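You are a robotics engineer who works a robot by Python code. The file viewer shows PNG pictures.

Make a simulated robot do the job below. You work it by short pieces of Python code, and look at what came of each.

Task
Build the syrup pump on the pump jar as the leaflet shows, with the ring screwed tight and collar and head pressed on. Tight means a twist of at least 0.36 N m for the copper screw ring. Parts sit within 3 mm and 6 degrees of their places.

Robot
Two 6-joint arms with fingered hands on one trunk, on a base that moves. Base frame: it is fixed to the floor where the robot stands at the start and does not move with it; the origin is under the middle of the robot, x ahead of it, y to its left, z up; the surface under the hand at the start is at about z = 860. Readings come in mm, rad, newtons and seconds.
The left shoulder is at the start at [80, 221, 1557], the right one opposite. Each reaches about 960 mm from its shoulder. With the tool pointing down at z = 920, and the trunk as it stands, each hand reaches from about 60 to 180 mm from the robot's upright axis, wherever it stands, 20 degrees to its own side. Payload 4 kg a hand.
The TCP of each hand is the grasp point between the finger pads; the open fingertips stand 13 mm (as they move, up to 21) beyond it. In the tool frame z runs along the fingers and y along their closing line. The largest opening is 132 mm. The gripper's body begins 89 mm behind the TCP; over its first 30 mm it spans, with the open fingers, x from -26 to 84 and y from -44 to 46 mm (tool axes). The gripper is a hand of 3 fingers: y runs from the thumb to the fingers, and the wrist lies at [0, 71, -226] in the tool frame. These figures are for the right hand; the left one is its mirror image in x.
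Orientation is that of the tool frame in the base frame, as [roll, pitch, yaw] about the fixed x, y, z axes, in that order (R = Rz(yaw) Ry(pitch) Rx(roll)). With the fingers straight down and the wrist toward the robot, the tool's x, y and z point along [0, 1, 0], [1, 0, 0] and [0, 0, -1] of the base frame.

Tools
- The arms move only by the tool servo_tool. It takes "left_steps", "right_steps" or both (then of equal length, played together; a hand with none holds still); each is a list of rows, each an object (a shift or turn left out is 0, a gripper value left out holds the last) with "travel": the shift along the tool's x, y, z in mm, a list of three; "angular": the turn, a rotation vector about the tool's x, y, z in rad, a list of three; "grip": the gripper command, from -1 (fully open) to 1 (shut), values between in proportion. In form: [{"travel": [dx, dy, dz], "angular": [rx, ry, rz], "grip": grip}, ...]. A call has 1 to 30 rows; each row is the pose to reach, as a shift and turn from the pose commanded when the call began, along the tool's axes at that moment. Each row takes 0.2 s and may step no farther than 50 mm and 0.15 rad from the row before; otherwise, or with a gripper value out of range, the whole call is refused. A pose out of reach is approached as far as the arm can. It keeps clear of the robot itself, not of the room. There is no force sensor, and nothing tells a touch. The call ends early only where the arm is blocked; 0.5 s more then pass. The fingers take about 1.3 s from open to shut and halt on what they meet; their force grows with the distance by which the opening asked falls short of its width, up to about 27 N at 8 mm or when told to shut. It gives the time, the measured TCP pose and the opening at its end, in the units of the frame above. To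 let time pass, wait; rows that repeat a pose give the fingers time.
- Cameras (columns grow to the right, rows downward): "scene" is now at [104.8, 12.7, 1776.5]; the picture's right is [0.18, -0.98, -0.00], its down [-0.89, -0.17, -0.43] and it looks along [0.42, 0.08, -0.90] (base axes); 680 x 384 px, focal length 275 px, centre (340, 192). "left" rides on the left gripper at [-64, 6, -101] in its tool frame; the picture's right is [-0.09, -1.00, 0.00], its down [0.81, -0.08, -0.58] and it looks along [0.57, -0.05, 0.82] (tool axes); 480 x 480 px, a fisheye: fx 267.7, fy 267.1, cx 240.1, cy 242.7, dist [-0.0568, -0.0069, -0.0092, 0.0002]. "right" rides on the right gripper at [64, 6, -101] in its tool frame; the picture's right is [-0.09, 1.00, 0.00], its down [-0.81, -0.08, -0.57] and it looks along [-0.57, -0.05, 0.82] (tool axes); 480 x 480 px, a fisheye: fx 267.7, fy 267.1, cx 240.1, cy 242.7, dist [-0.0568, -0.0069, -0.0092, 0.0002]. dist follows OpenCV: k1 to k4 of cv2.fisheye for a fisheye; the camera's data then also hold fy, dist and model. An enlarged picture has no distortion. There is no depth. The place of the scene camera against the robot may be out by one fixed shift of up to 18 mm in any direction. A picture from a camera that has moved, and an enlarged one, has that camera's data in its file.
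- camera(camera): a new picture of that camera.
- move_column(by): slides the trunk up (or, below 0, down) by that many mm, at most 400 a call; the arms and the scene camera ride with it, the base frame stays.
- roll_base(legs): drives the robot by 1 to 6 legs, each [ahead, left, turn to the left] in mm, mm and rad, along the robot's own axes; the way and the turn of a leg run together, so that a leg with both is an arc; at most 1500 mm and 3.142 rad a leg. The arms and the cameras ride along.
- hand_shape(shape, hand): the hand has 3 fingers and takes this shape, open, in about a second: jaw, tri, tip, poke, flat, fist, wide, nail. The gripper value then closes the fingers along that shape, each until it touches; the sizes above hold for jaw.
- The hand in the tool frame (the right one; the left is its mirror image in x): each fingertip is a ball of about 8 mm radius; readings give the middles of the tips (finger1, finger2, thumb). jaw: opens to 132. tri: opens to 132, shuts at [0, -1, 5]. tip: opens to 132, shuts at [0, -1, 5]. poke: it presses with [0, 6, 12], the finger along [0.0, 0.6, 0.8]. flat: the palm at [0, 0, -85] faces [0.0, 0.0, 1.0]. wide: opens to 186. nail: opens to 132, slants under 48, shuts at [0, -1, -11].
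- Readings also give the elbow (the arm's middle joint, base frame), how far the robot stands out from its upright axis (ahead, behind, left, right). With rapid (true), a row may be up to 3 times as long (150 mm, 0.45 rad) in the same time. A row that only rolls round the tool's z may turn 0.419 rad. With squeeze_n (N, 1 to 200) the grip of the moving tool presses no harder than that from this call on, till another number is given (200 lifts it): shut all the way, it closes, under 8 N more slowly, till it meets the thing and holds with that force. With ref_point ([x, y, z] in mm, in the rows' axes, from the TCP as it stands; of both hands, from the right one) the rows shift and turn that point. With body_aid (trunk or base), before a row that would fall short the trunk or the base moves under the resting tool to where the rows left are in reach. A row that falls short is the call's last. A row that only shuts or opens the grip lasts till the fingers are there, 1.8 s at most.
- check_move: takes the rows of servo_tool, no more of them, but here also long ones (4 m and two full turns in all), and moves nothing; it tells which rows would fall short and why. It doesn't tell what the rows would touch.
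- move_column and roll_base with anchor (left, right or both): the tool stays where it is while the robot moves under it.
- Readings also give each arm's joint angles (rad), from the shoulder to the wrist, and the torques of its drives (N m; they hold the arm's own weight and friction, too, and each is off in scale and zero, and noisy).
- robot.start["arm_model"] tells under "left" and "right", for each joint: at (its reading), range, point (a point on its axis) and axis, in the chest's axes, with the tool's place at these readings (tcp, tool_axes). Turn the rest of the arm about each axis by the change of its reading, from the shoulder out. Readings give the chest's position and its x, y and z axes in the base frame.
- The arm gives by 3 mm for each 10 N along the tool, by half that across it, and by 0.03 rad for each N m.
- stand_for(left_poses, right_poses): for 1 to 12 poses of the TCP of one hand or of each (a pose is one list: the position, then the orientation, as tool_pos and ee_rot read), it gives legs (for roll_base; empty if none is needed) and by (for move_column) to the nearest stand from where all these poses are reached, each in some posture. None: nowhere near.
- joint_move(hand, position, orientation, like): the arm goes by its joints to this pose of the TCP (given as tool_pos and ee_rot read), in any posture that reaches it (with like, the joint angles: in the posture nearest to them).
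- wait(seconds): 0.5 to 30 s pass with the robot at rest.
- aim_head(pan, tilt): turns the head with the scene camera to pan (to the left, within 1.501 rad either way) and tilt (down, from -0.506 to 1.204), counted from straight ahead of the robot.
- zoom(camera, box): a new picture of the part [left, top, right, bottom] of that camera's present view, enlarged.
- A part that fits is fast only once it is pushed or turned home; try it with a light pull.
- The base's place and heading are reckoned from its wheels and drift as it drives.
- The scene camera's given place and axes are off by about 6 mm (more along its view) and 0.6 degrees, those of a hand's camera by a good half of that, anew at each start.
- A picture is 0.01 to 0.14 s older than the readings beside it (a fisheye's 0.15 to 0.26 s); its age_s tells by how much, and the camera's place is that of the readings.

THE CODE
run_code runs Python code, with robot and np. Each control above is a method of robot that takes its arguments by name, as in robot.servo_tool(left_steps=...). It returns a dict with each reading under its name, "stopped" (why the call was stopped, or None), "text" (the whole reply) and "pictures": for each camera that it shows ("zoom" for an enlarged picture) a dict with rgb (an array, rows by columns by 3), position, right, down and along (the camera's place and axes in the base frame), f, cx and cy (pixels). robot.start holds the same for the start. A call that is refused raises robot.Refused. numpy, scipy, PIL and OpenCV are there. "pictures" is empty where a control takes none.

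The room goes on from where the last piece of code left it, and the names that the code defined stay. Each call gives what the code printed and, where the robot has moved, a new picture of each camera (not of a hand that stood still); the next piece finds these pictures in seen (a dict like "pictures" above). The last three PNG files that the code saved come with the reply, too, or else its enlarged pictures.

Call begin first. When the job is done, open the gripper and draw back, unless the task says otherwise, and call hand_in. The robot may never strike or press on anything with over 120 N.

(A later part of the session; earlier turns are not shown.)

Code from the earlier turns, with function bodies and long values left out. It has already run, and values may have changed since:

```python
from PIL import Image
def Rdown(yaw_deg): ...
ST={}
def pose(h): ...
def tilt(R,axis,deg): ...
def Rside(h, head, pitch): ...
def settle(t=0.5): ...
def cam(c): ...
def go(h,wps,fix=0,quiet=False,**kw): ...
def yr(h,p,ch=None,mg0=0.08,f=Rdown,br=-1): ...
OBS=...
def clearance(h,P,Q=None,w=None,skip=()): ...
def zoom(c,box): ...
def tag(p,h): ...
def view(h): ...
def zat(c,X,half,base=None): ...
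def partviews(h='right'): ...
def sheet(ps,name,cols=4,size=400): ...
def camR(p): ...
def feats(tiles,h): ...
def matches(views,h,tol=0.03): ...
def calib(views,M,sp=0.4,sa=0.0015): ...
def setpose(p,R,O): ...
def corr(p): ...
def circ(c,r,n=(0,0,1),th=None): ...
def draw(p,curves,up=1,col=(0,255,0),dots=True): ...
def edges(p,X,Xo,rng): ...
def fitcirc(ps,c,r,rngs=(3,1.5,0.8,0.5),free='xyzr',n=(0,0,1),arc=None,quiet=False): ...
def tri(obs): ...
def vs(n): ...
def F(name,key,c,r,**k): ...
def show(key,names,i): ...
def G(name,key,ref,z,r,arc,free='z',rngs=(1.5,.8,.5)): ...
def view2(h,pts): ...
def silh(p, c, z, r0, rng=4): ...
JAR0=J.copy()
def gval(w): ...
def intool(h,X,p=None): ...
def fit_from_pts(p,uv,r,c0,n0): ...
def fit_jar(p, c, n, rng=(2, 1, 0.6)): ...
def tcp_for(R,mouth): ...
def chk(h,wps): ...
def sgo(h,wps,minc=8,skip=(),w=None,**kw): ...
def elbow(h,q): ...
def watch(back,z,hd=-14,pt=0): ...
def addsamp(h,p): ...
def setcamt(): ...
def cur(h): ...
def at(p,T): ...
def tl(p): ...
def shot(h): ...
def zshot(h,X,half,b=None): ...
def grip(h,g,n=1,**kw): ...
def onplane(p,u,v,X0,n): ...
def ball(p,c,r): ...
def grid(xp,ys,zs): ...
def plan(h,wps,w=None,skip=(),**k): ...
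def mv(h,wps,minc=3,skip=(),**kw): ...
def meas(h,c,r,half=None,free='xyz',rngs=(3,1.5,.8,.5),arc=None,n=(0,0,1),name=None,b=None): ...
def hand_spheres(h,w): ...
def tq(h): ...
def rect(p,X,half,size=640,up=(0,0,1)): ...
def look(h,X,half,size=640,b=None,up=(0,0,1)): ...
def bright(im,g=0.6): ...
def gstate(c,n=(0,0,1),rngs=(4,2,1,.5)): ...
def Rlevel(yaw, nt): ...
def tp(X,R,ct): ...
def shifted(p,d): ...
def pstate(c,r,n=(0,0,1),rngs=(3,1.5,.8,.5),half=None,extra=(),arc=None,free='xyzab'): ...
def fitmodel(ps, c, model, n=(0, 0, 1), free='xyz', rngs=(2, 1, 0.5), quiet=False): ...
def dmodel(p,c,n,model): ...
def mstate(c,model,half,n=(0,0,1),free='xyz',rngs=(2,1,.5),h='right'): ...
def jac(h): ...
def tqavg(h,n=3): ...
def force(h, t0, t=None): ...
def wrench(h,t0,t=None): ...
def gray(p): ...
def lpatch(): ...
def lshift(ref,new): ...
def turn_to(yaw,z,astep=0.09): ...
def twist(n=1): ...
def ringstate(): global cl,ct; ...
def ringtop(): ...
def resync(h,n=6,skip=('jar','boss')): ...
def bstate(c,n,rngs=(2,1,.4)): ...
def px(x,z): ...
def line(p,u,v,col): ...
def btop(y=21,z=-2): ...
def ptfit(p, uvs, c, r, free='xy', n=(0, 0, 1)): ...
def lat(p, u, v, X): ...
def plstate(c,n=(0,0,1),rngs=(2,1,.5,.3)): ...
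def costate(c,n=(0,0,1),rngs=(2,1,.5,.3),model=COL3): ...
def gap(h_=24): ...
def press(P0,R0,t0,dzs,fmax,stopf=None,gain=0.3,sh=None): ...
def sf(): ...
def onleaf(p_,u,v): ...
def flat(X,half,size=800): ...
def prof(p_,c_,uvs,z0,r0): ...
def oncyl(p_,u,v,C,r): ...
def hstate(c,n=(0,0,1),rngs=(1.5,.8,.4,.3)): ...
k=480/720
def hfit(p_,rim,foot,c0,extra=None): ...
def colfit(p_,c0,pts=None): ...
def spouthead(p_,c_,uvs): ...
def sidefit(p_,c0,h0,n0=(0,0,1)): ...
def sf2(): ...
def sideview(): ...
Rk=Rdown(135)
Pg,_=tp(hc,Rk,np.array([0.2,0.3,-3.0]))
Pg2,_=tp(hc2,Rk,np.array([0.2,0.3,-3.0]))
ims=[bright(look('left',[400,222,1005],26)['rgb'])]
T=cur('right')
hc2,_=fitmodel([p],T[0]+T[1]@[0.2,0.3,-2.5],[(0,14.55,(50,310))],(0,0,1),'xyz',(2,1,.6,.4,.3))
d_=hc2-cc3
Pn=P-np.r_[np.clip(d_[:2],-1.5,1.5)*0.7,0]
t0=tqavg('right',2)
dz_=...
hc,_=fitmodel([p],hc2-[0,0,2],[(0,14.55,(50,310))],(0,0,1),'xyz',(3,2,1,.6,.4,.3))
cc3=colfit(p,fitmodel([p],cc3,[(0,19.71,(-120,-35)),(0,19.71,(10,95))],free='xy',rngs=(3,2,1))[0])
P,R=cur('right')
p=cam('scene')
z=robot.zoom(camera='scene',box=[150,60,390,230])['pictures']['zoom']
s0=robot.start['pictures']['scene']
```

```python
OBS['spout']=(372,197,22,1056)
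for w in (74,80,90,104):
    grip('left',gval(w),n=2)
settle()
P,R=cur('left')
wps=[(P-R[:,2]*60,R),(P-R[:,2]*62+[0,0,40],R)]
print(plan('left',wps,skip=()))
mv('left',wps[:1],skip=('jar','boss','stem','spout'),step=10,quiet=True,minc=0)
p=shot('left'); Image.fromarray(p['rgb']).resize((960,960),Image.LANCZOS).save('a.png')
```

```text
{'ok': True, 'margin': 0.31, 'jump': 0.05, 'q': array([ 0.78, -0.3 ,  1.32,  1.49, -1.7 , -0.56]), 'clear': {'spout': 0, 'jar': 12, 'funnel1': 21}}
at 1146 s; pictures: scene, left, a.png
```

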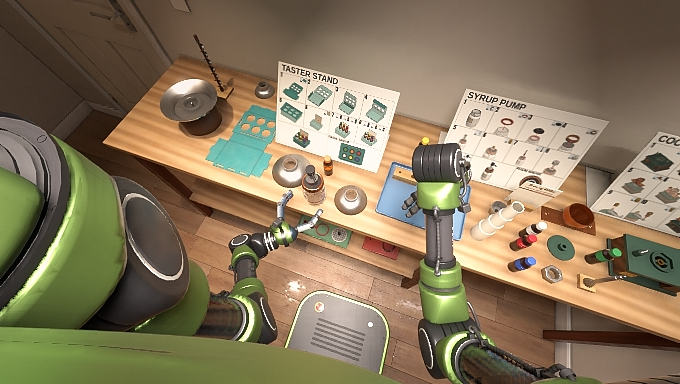

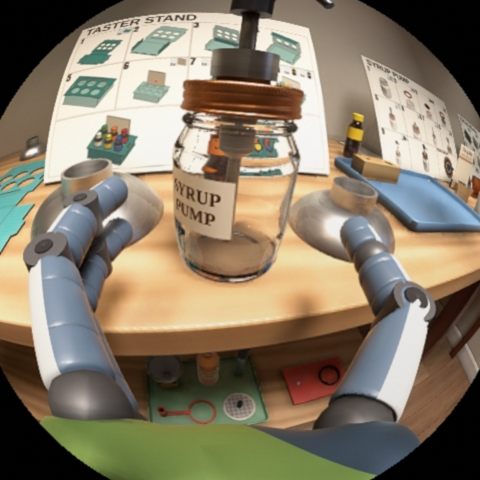

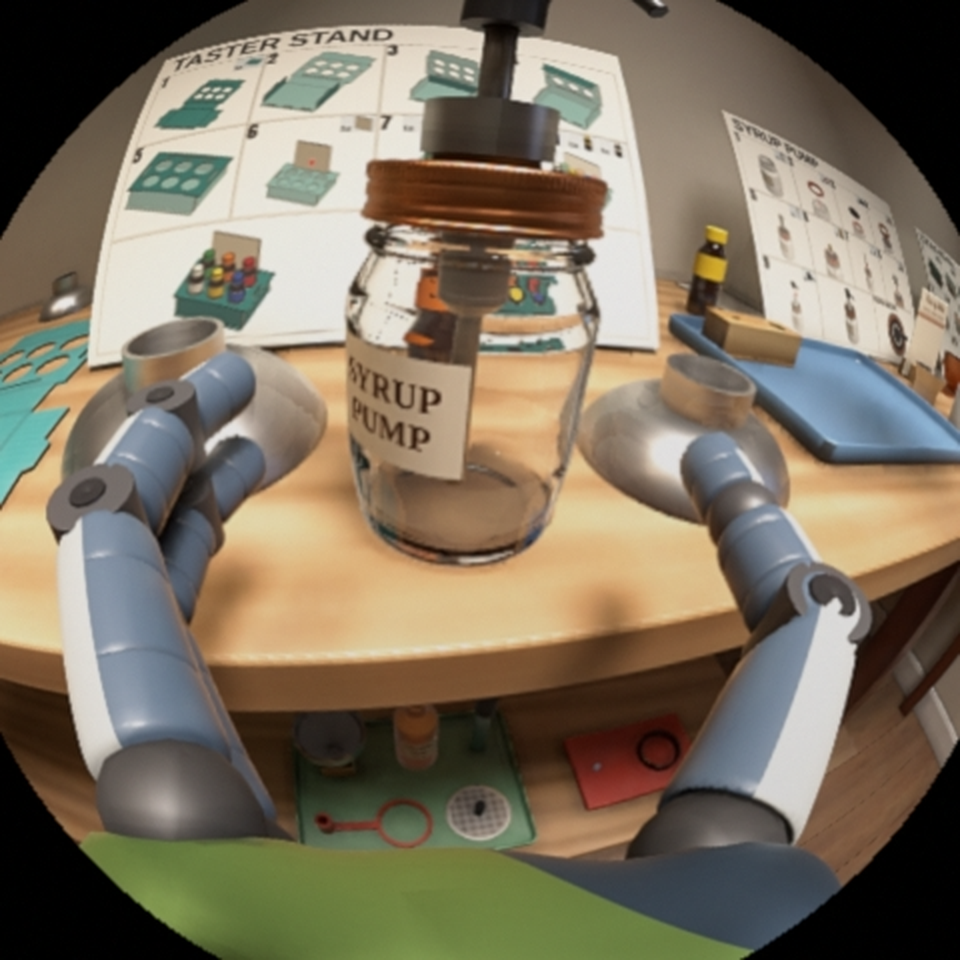

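```python
P,R=cur('left')
for wps in ([(P-R[:,2]*25+[0,5,0],R),(np.array([312,262,975.]),Rside('left',-14,0))],
            [(P-R[:,2]*12+[0,10,0],R),(np.array([325,275,975.]),Rside('left',-12,0))]):
    s=plan('left',wps,skip=('spout',)); r=chk('left',wps); print(s,r['text'][:200])
    if s['ok'] and 'every row is in reach' in r['text']: break
mv('left',wps,skip=('spout',),step=15,quiet=True); settle()
pF=zshot('left',[400,222,1015],62); rF=rect(pF,[400,222,1015],58,900,(0,0,1))
pG=zshot('left',[400,222,930],80); rG=rect(pG,[400,222,930],75,900,(0,0,1))
sheet([bright(rF['rgb']),bright(rG['rgb'],0.8)],'a.png',2,900)
```

```text
{'ok': True, 'margin': 0.15, 'jump': 0.05, 'q': array([ 0.96, -0.32,  1.38,  1.4 , -1.86, -0.54]), 'clear': {'table': 40, 'jar': 40, 'funnel1': 54}} every row is in reach
left fingertips at the last pose, as now bent (base frame): [[335.0, 319.0, 987.0], [334.0, 319.0, 963.0], [303.0, 202.0, 975.0]]
at 1148 s; pictures: scene, left, a.png
```

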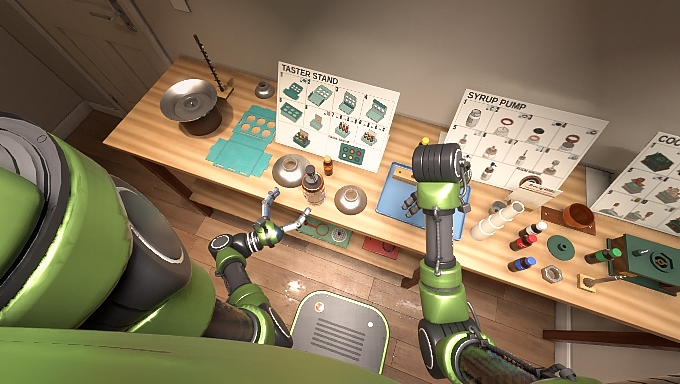

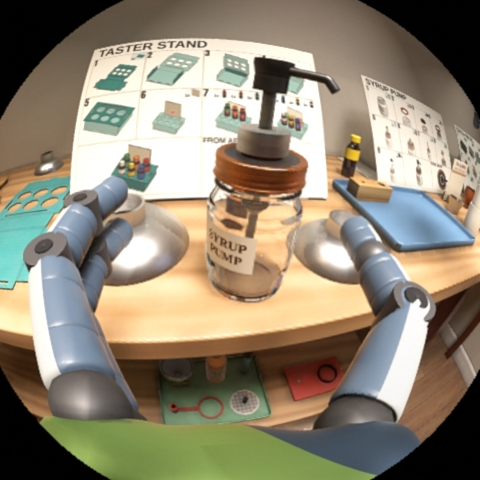

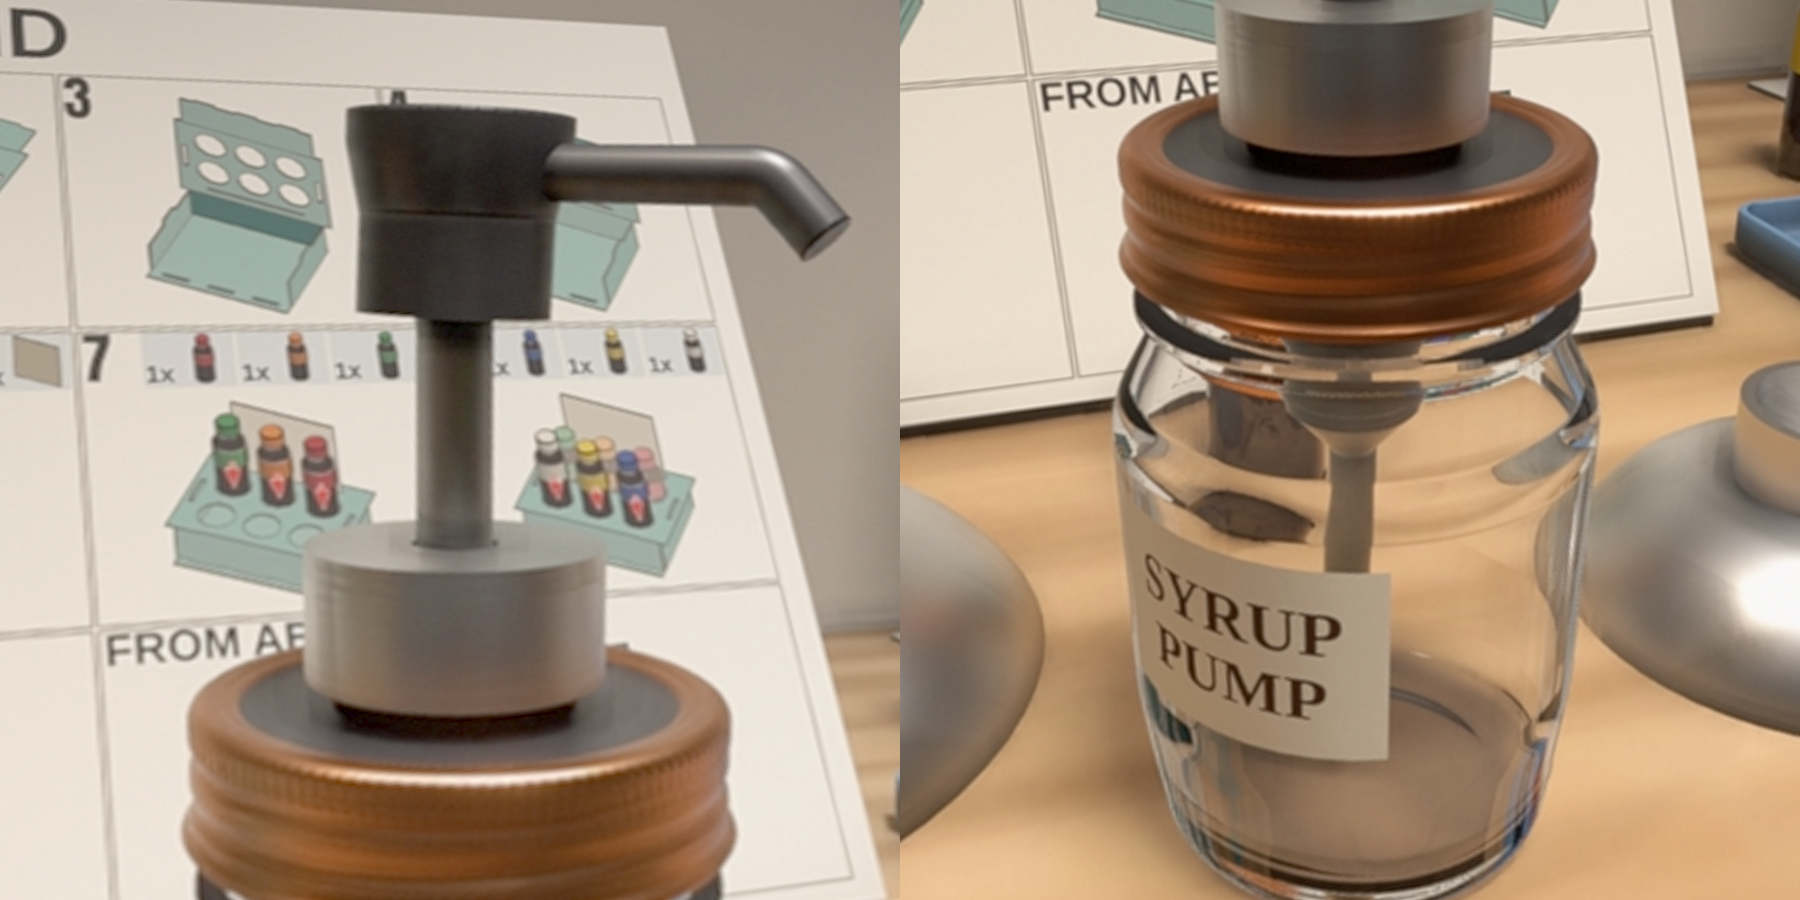

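```python
settle(20)
pF2=zshot('left',[400,222,1015],62); rF2=rect(pF2,[400,222,1015],58,900,(0,0,1))
wps=[(np.array([315,340,1000.]),Rside('left',-5,5)),(np.array([320,450,1080.]),Rside('left',0,20))]
print(plan('left',wps)); print(chk('left',wps)['text'][:300])
sheet([bright(rF['rgb']),bright(rF2['rgb'])],'a.png',2,800)
```

```text
{'ok': True, 'margin': 0.06, 'jump': 0.04, 'q': array([ 1.21, -0.17,  1.82,  1.32, -1.95,  0.21]), 'clear': {'spout': 40, 'jar': 46, 'boss': 66}}
every row is in reach
left fingertips at the last pose, as now bent (base frame): [[329.0, 510.0, 1088.0], [320.0, 510.0, 1066.0], [323.0, 389.0, 1078.0]]
at 1168 s; pictures: scene, a.png
```

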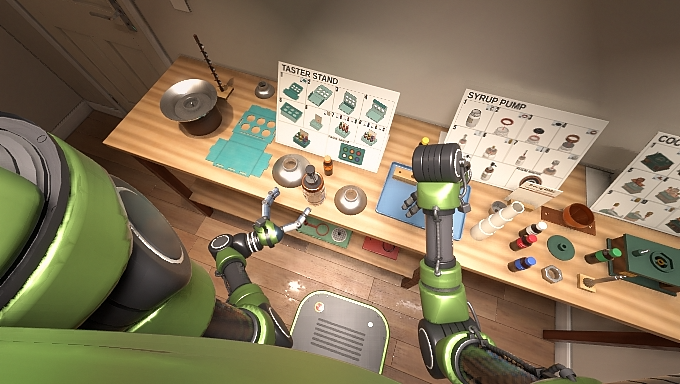

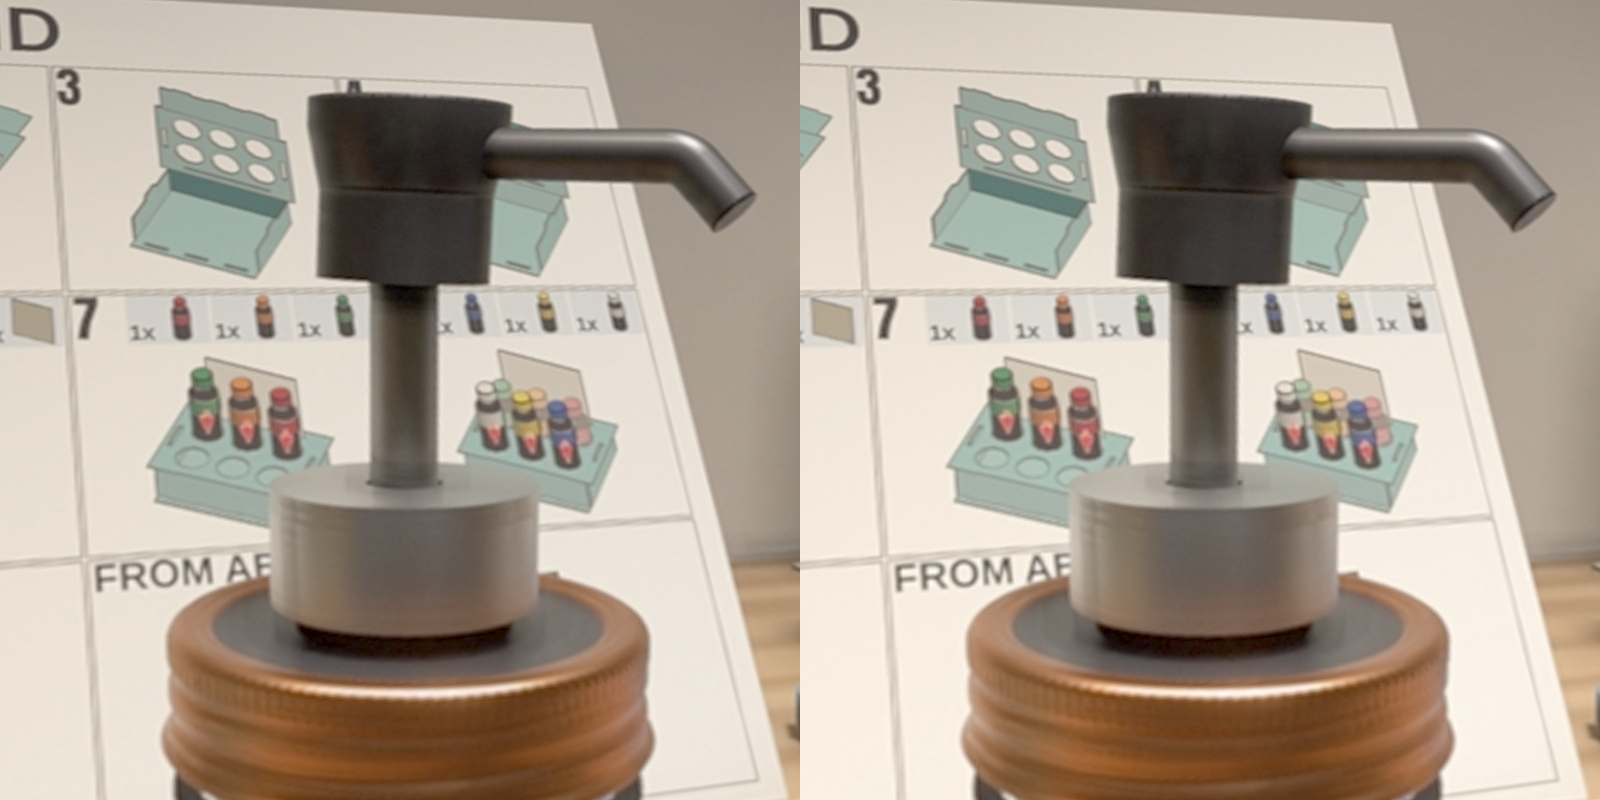

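```python
wps=[(np.array([320,340,1000.]),Rside('left',-4,6)),(np.array([350,450,1060.]),Rside('left',5,22))]
print(plan('left',wps))
mv('left',wps,step=18,quiet=True); grip('left',-1,n=1); settle(1)
print(ST['stopped'],pose('left')[0],pose('right')[0],ST['left_gripper_width'],ST['right_gripper_width'])
p=cam('scene'); Image.fromarray(p['rgb']).resize((1360,768),Image.LANCZOS).save('a.png')
z=robot.zoom(camera='scene',box=[265,140,365,220])['pictures']['zoom']; Image.fromarray(z['rgb']).resize((1000,int(1000*z['rgb'].shape[0]/z['rgb'].shape[1])),Image.LANCZOS).save('b.png')
```

```text
{'ok': True, 'margin': 0.15, 'jump': 0.04, 'q': array([ 1.11, -0.18,  1.8 ,  1.28, -1.76,  0.24]), 'clear': {'spout': 39, 'jar': 43, 'boss': 63}}
None [ 350.   451.1 1059.4] [ 380.3 -130.3 1108. ] 131.3 130.6
at 1174 s; pictures: scene, left, a.png, b.png
```

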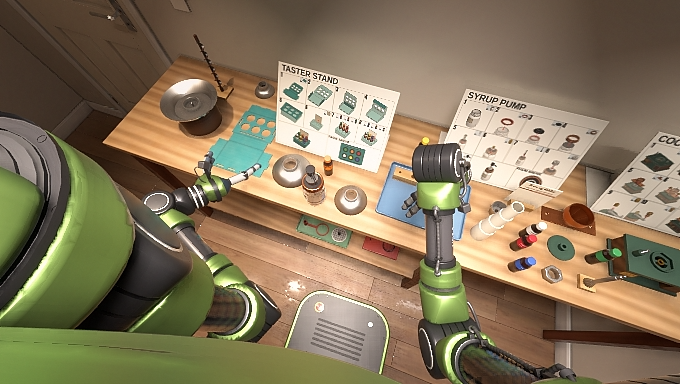

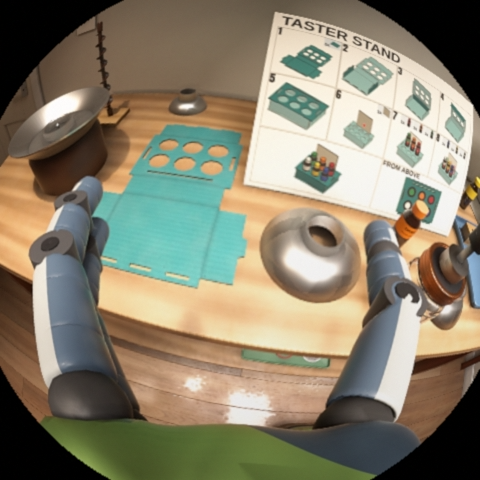

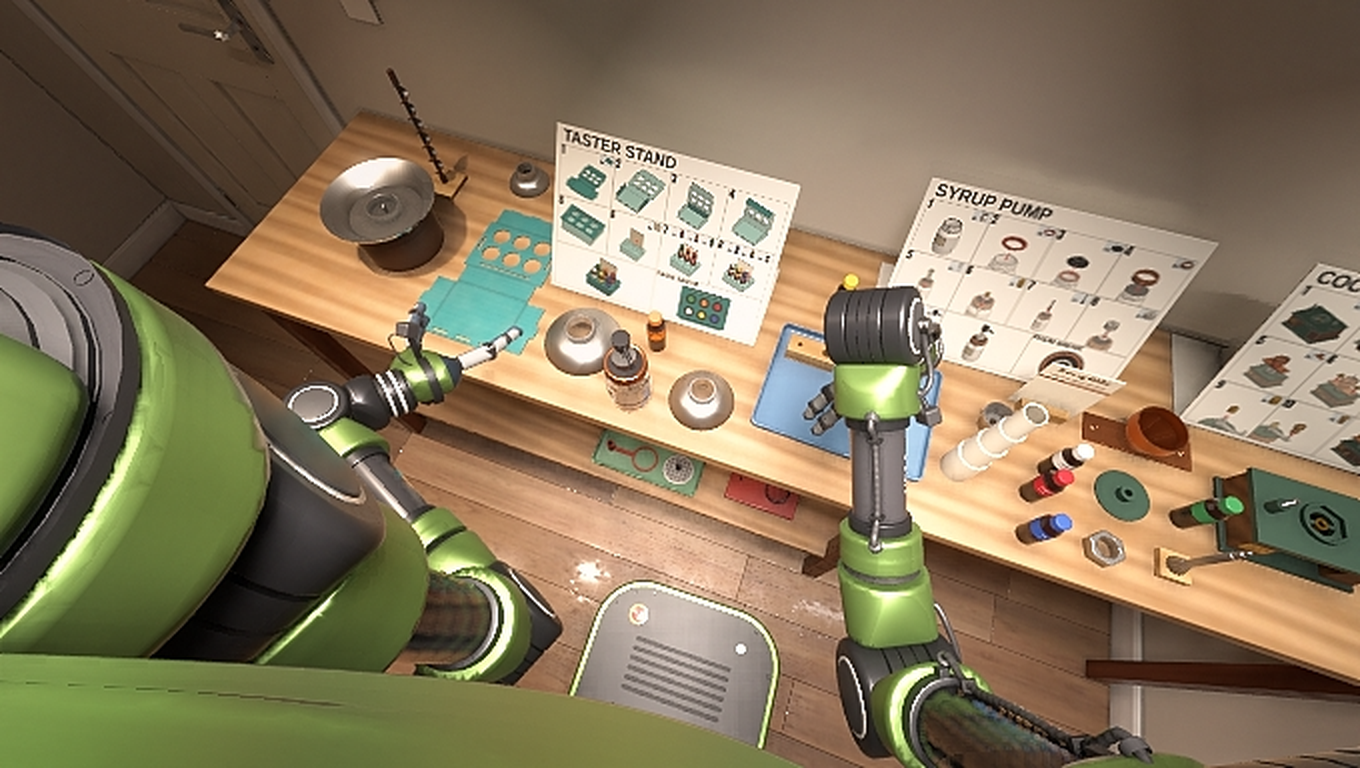

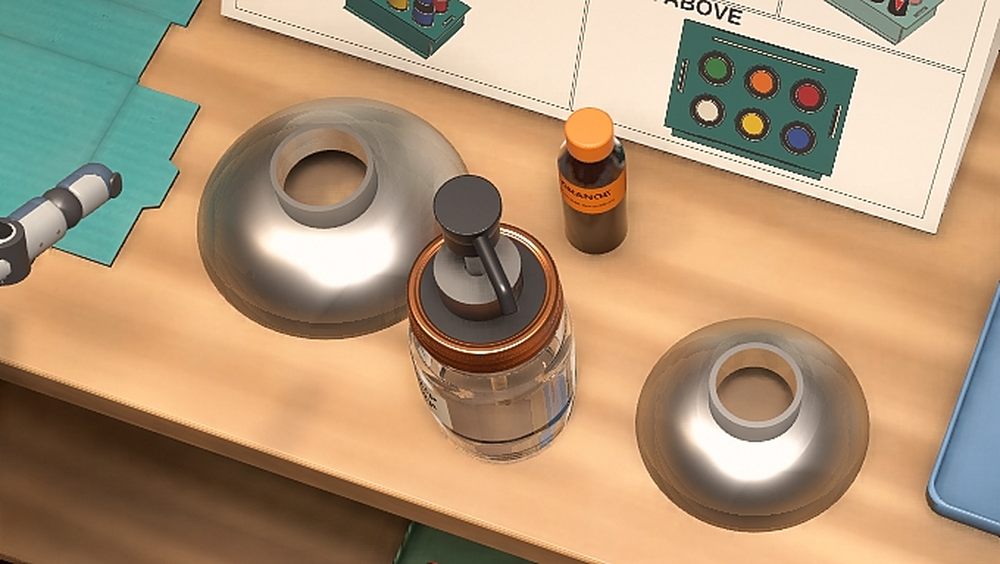

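Request:
hand_in()

```text
Handed in.
```

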